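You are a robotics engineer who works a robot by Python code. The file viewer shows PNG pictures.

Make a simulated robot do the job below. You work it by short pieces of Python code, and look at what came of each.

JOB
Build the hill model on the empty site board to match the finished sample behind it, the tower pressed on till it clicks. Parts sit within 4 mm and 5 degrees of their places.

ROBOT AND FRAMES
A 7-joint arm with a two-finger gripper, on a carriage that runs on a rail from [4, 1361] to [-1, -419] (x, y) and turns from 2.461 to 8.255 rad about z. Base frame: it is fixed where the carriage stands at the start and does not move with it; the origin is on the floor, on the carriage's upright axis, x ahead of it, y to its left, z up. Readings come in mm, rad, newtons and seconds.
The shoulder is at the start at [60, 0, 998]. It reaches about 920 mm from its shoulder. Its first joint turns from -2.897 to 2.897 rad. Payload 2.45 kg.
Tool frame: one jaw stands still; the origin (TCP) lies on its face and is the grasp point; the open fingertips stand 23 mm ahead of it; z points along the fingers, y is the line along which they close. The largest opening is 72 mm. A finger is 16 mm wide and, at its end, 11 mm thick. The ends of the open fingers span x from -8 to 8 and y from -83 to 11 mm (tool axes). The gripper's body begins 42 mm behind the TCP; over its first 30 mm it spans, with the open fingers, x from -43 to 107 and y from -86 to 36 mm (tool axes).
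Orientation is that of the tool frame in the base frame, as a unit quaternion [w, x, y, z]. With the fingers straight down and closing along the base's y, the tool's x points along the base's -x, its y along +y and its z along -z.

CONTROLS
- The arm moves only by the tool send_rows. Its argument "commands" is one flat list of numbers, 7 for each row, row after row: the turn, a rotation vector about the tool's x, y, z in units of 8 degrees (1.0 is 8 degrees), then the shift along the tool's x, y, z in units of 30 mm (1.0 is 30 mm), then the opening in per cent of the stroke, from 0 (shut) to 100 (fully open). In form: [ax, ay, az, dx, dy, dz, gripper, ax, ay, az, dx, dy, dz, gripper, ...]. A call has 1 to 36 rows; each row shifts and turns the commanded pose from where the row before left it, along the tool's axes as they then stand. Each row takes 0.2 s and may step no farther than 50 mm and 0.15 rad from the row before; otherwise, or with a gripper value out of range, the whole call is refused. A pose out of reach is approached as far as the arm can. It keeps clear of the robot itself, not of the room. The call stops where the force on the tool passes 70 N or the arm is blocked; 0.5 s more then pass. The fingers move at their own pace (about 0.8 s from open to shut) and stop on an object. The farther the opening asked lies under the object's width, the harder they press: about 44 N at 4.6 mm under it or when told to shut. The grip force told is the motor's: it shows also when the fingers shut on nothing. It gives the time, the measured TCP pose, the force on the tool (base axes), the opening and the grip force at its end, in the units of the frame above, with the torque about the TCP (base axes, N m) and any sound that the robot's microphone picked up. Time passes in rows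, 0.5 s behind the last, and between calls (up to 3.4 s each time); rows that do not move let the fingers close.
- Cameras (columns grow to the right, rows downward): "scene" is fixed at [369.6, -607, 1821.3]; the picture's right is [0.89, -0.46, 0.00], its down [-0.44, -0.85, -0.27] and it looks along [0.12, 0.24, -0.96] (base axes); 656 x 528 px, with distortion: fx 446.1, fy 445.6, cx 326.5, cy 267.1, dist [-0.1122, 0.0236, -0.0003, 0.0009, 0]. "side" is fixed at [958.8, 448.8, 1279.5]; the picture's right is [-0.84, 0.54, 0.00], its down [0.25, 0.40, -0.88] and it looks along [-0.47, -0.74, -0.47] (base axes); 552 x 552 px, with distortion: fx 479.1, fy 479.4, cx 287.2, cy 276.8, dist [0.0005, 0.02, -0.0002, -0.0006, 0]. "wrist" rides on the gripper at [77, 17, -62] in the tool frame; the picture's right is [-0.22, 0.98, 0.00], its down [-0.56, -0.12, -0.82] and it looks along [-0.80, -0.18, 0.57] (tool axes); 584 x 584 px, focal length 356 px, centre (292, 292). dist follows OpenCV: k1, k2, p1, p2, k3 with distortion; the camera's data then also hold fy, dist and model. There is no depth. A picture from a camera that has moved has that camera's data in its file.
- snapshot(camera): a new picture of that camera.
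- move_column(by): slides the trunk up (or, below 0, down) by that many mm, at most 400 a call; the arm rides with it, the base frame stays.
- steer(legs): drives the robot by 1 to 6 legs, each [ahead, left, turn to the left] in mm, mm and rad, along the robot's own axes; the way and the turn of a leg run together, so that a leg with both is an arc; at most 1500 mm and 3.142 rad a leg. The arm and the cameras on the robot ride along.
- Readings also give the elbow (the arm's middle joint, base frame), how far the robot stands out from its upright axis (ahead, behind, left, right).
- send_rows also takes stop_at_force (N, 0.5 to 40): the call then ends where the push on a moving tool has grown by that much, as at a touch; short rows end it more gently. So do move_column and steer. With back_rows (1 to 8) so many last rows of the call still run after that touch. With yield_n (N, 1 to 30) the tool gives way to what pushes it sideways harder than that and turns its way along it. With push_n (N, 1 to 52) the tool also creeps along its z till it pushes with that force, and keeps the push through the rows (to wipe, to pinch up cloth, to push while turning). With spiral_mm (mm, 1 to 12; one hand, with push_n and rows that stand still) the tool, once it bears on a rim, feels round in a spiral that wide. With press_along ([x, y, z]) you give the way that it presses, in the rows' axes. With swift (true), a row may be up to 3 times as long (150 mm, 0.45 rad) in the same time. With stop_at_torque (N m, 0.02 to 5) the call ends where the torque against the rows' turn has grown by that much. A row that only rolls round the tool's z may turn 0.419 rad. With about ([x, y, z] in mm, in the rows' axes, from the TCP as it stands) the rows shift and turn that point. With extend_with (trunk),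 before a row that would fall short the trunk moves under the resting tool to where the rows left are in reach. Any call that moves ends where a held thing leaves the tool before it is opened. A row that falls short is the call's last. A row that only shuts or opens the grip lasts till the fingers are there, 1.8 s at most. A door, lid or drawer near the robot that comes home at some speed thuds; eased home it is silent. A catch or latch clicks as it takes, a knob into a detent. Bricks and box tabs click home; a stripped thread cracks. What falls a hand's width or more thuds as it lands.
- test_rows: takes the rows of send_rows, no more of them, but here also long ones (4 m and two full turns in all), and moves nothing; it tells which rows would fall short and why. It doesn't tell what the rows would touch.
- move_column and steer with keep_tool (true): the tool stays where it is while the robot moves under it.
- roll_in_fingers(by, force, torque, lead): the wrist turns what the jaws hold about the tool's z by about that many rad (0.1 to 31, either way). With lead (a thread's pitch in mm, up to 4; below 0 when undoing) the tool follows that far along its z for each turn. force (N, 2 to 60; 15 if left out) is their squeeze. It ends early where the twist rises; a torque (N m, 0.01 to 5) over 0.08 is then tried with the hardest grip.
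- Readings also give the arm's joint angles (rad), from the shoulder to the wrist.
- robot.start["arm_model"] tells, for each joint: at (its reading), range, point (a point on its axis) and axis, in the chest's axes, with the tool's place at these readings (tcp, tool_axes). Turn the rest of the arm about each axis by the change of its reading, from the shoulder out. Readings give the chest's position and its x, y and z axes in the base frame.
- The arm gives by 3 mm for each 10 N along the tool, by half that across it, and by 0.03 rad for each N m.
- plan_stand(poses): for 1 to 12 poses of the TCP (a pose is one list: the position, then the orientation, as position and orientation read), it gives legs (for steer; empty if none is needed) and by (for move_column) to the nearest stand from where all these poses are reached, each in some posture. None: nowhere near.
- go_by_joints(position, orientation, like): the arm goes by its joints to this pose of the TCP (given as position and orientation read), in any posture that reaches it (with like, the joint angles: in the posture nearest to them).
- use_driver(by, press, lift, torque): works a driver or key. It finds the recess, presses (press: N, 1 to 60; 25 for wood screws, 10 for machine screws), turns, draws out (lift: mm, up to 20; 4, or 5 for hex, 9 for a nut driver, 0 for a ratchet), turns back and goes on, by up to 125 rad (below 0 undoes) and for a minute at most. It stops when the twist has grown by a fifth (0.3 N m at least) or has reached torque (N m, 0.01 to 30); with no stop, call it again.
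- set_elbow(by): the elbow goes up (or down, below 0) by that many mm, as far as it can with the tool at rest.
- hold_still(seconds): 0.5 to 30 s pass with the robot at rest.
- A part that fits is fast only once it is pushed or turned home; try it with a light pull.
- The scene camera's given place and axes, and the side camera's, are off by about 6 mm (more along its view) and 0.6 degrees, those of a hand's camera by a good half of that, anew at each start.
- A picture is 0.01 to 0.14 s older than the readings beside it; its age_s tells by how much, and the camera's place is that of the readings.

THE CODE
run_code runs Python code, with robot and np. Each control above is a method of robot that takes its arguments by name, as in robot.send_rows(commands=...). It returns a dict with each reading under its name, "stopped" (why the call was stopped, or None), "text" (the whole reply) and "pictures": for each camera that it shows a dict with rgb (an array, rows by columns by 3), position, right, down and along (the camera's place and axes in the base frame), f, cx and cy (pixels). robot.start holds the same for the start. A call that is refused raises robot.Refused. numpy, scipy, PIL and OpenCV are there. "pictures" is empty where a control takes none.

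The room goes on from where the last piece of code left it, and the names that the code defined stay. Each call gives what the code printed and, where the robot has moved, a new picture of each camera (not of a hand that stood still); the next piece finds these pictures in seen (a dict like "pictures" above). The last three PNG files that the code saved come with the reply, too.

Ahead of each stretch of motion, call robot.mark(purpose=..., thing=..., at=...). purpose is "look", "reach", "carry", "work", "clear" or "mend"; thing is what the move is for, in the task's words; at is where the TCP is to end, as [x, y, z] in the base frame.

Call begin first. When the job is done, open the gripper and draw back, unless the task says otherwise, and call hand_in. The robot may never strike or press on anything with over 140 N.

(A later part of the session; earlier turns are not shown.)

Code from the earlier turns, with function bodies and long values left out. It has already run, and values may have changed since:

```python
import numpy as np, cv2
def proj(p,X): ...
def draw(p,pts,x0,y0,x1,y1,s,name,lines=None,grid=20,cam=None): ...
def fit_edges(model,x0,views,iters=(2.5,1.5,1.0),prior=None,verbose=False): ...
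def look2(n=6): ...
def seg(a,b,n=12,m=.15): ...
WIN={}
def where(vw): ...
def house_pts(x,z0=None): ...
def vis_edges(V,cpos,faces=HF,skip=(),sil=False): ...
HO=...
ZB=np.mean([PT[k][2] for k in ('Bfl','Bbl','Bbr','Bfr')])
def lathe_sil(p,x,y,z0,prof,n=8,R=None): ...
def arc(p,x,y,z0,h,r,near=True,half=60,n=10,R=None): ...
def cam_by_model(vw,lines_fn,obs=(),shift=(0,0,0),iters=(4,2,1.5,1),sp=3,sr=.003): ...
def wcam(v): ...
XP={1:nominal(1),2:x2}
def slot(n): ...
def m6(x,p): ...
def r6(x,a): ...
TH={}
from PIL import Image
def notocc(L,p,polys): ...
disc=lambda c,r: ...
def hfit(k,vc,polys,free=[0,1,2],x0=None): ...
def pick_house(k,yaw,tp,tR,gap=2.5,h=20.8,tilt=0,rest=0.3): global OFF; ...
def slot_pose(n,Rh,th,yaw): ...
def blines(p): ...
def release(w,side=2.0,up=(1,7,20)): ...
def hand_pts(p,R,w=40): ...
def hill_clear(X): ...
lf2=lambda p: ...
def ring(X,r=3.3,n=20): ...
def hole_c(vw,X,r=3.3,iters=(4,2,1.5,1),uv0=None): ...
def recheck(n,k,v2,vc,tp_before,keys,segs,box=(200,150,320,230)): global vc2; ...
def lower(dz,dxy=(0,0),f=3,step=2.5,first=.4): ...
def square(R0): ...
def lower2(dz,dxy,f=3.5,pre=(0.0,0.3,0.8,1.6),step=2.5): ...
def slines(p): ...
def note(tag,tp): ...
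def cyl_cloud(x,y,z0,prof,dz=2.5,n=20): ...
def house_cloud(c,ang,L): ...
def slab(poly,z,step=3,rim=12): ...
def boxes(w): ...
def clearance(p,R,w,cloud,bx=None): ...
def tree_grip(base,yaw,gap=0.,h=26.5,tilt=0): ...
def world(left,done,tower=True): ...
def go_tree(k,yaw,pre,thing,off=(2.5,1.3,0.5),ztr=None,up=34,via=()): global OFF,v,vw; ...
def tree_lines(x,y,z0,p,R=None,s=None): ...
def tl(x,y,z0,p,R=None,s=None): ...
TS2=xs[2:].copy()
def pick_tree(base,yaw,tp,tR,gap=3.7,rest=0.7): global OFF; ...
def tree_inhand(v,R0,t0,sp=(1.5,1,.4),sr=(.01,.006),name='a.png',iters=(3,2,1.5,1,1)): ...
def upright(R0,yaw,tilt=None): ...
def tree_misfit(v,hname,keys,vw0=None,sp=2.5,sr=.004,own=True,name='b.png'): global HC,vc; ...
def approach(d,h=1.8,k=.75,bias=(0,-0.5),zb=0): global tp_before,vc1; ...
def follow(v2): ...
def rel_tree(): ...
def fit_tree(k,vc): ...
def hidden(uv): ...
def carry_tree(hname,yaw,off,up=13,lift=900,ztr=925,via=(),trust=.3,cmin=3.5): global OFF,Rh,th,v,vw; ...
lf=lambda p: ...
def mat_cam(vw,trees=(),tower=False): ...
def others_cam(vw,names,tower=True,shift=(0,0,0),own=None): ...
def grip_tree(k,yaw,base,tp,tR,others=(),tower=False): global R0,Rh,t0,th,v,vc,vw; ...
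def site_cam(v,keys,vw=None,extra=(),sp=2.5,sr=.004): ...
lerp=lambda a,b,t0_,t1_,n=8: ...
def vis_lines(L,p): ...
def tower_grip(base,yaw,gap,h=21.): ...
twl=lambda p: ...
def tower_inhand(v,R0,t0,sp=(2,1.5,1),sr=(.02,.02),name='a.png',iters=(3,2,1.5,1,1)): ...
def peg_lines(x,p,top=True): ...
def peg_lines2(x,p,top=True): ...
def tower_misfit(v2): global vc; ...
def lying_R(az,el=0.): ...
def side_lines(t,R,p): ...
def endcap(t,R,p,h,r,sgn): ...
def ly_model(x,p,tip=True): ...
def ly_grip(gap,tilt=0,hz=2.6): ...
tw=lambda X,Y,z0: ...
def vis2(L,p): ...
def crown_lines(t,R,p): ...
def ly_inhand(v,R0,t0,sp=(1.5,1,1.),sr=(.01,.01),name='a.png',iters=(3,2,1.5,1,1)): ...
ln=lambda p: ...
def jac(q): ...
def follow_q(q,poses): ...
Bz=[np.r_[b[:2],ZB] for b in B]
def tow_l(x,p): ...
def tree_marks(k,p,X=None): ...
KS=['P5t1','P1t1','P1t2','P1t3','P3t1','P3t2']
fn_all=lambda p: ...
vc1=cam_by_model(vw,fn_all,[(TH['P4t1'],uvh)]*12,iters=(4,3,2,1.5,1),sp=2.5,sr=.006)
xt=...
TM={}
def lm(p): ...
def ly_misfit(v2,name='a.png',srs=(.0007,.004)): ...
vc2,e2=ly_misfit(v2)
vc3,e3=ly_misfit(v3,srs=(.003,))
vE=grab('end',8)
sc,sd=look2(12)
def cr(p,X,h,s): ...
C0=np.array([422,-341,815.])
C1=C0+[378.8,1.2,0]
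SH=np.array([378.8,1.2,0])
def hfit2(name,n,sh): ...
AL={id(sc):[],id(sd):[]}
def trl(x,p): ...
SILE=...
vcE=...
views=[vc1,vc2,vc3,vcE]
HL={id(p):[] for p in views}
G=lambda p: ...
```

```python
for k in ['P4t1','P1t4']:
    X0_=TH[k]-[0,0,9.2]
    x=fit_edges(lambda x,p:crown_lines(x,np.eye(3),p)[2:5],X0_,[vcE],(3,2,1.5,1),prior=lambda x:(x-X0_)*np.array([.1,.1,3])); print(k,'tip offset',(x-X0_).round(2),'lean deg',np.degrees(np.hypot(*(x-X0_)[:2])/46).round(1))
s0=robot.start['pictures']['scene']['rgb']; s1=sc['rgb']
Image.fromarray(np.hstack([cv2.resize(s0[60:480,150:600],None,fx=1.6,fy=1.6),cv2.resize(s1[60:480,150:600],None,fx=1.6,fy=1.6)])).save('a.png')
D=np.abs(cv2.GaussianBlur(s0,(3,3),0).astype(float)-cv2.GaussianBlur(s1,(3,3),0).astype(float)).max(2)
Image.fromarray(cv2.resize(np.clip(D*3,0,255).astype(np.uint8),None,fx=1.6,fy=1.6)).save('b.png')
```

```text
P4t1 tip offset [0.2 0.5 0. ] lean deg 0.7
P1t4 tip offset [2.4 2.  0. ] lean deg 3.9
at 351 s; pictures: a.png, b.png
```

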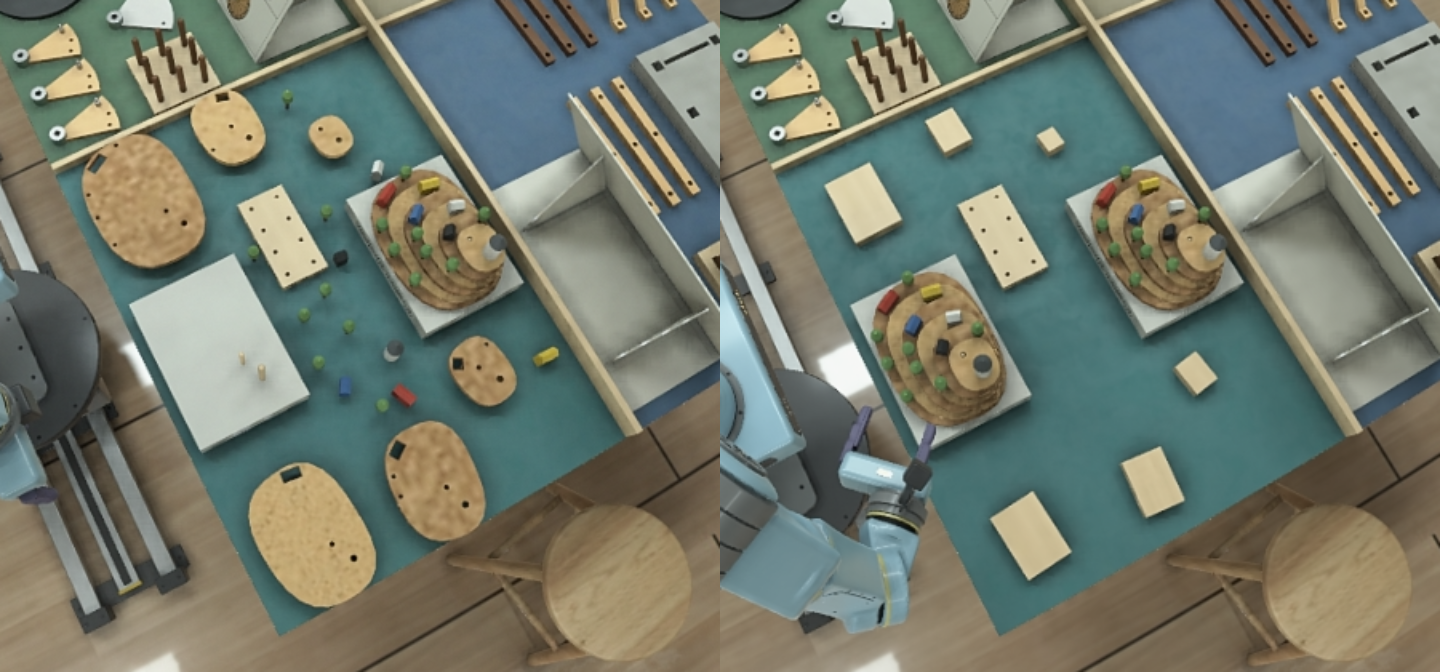

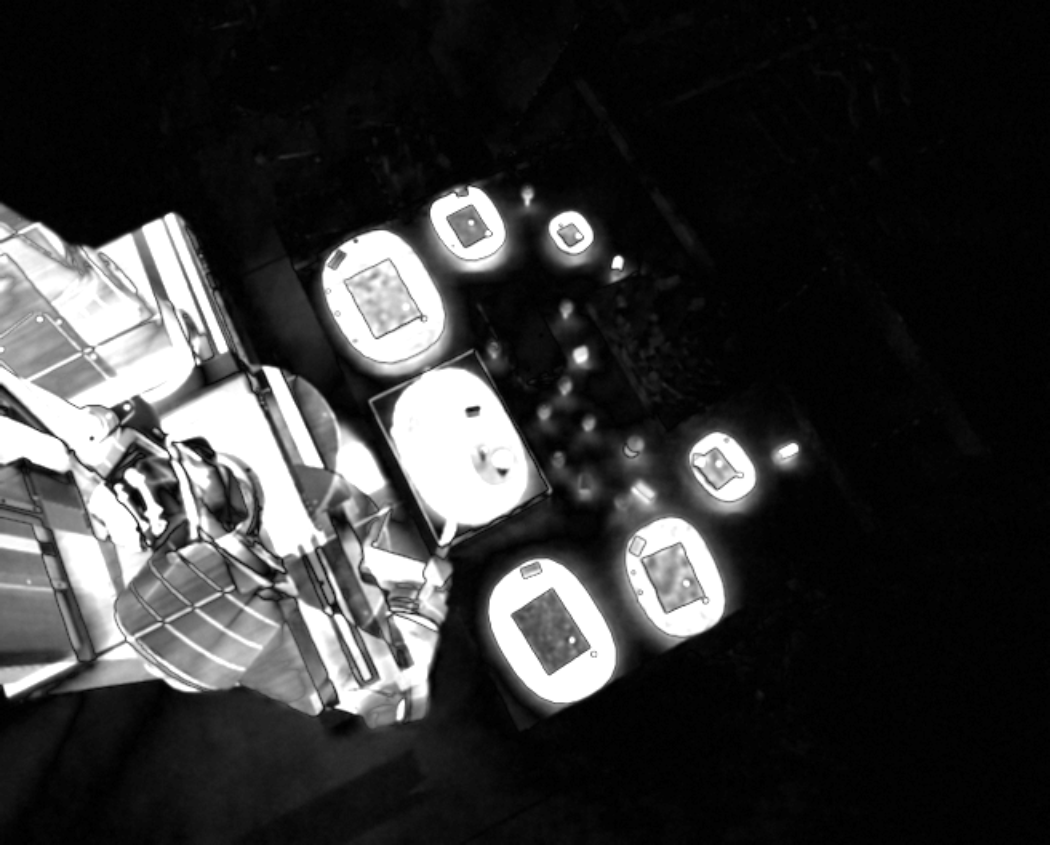

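```python
X0_=TH['P1t4']-[0,0,9.2]; rt,rc,h1,h2,h3,r3=TS2
for p in (vc1,vc3):
    x=fit_edges(lambda x,p:[ring(x+[0,0,h3],r3,14)],X0_,[p],(3,2,1.5,1),prior=lambda x:(x-X0_)*np.array([.1,.1,3])); print('tip',(x-X0_).round(2))
ml=lambda x,p:lathe_sil(p,*x,[((h1,rc),(h2,rc))],n=6)+[arc(p,*x,h1,rc,True,70),arc(p,*x,h2,rc,False,70)]
x=fit_edges(ml,X0_,[vcE],(3,2,1.5,1),prior=lambda x:(x-X0_)*np.array([.1,.1,3])); print('crown',(x-X0_).round(2))
draw(G(vcE),[X0_+[0,0,h3]],230,235,280,285,14,'a.png',ml(X0_,vcE)+[ring(X0_+[0,0,h3],r3),ring(TH['P1t4'])],10)
draw(G(vc3),[X0_+[0,0,h3]],135,315,195,385,10,'b.png',[ring(X0_+[0,0,h3],r3)],10)
```

```text
tip [ 0.5 -0.2  0. ]
tip [ 0.4 -0.3  0. ]
crown [ 0.4 -0.3 -0. ]
at 351 s; pictures: a.png, b.png
```

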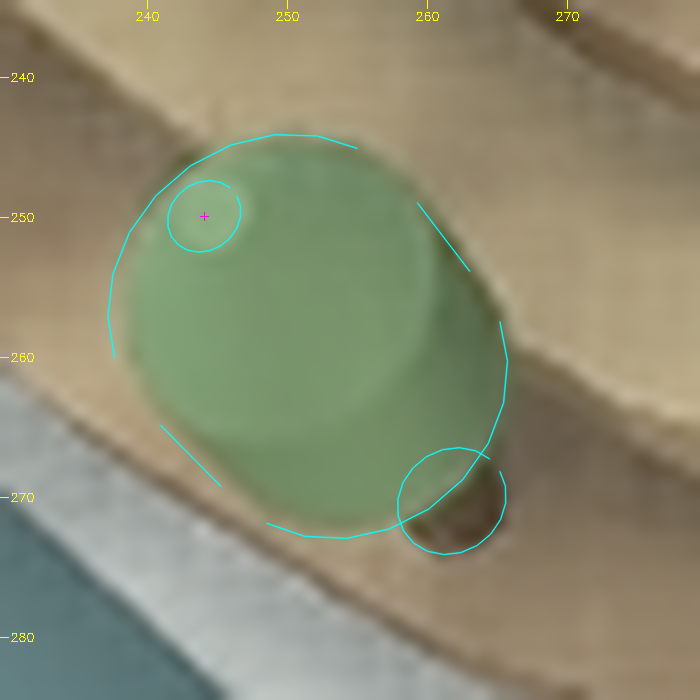

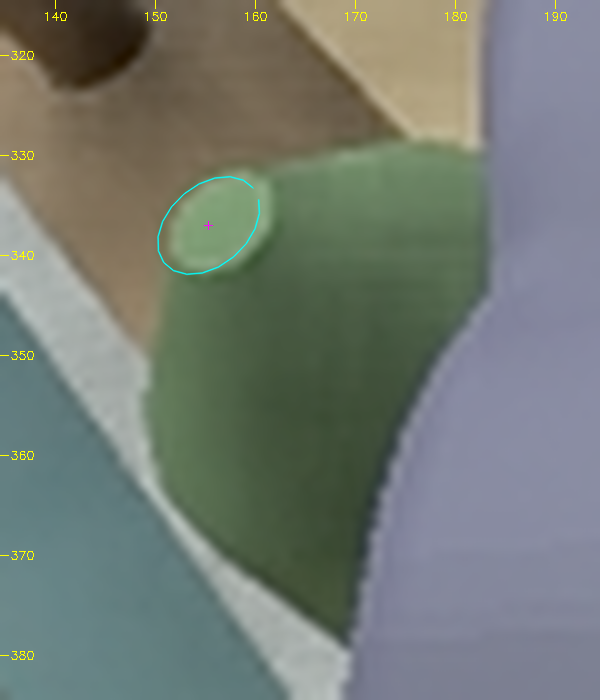

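Request:
hand_in()

```text
Handed in.
```

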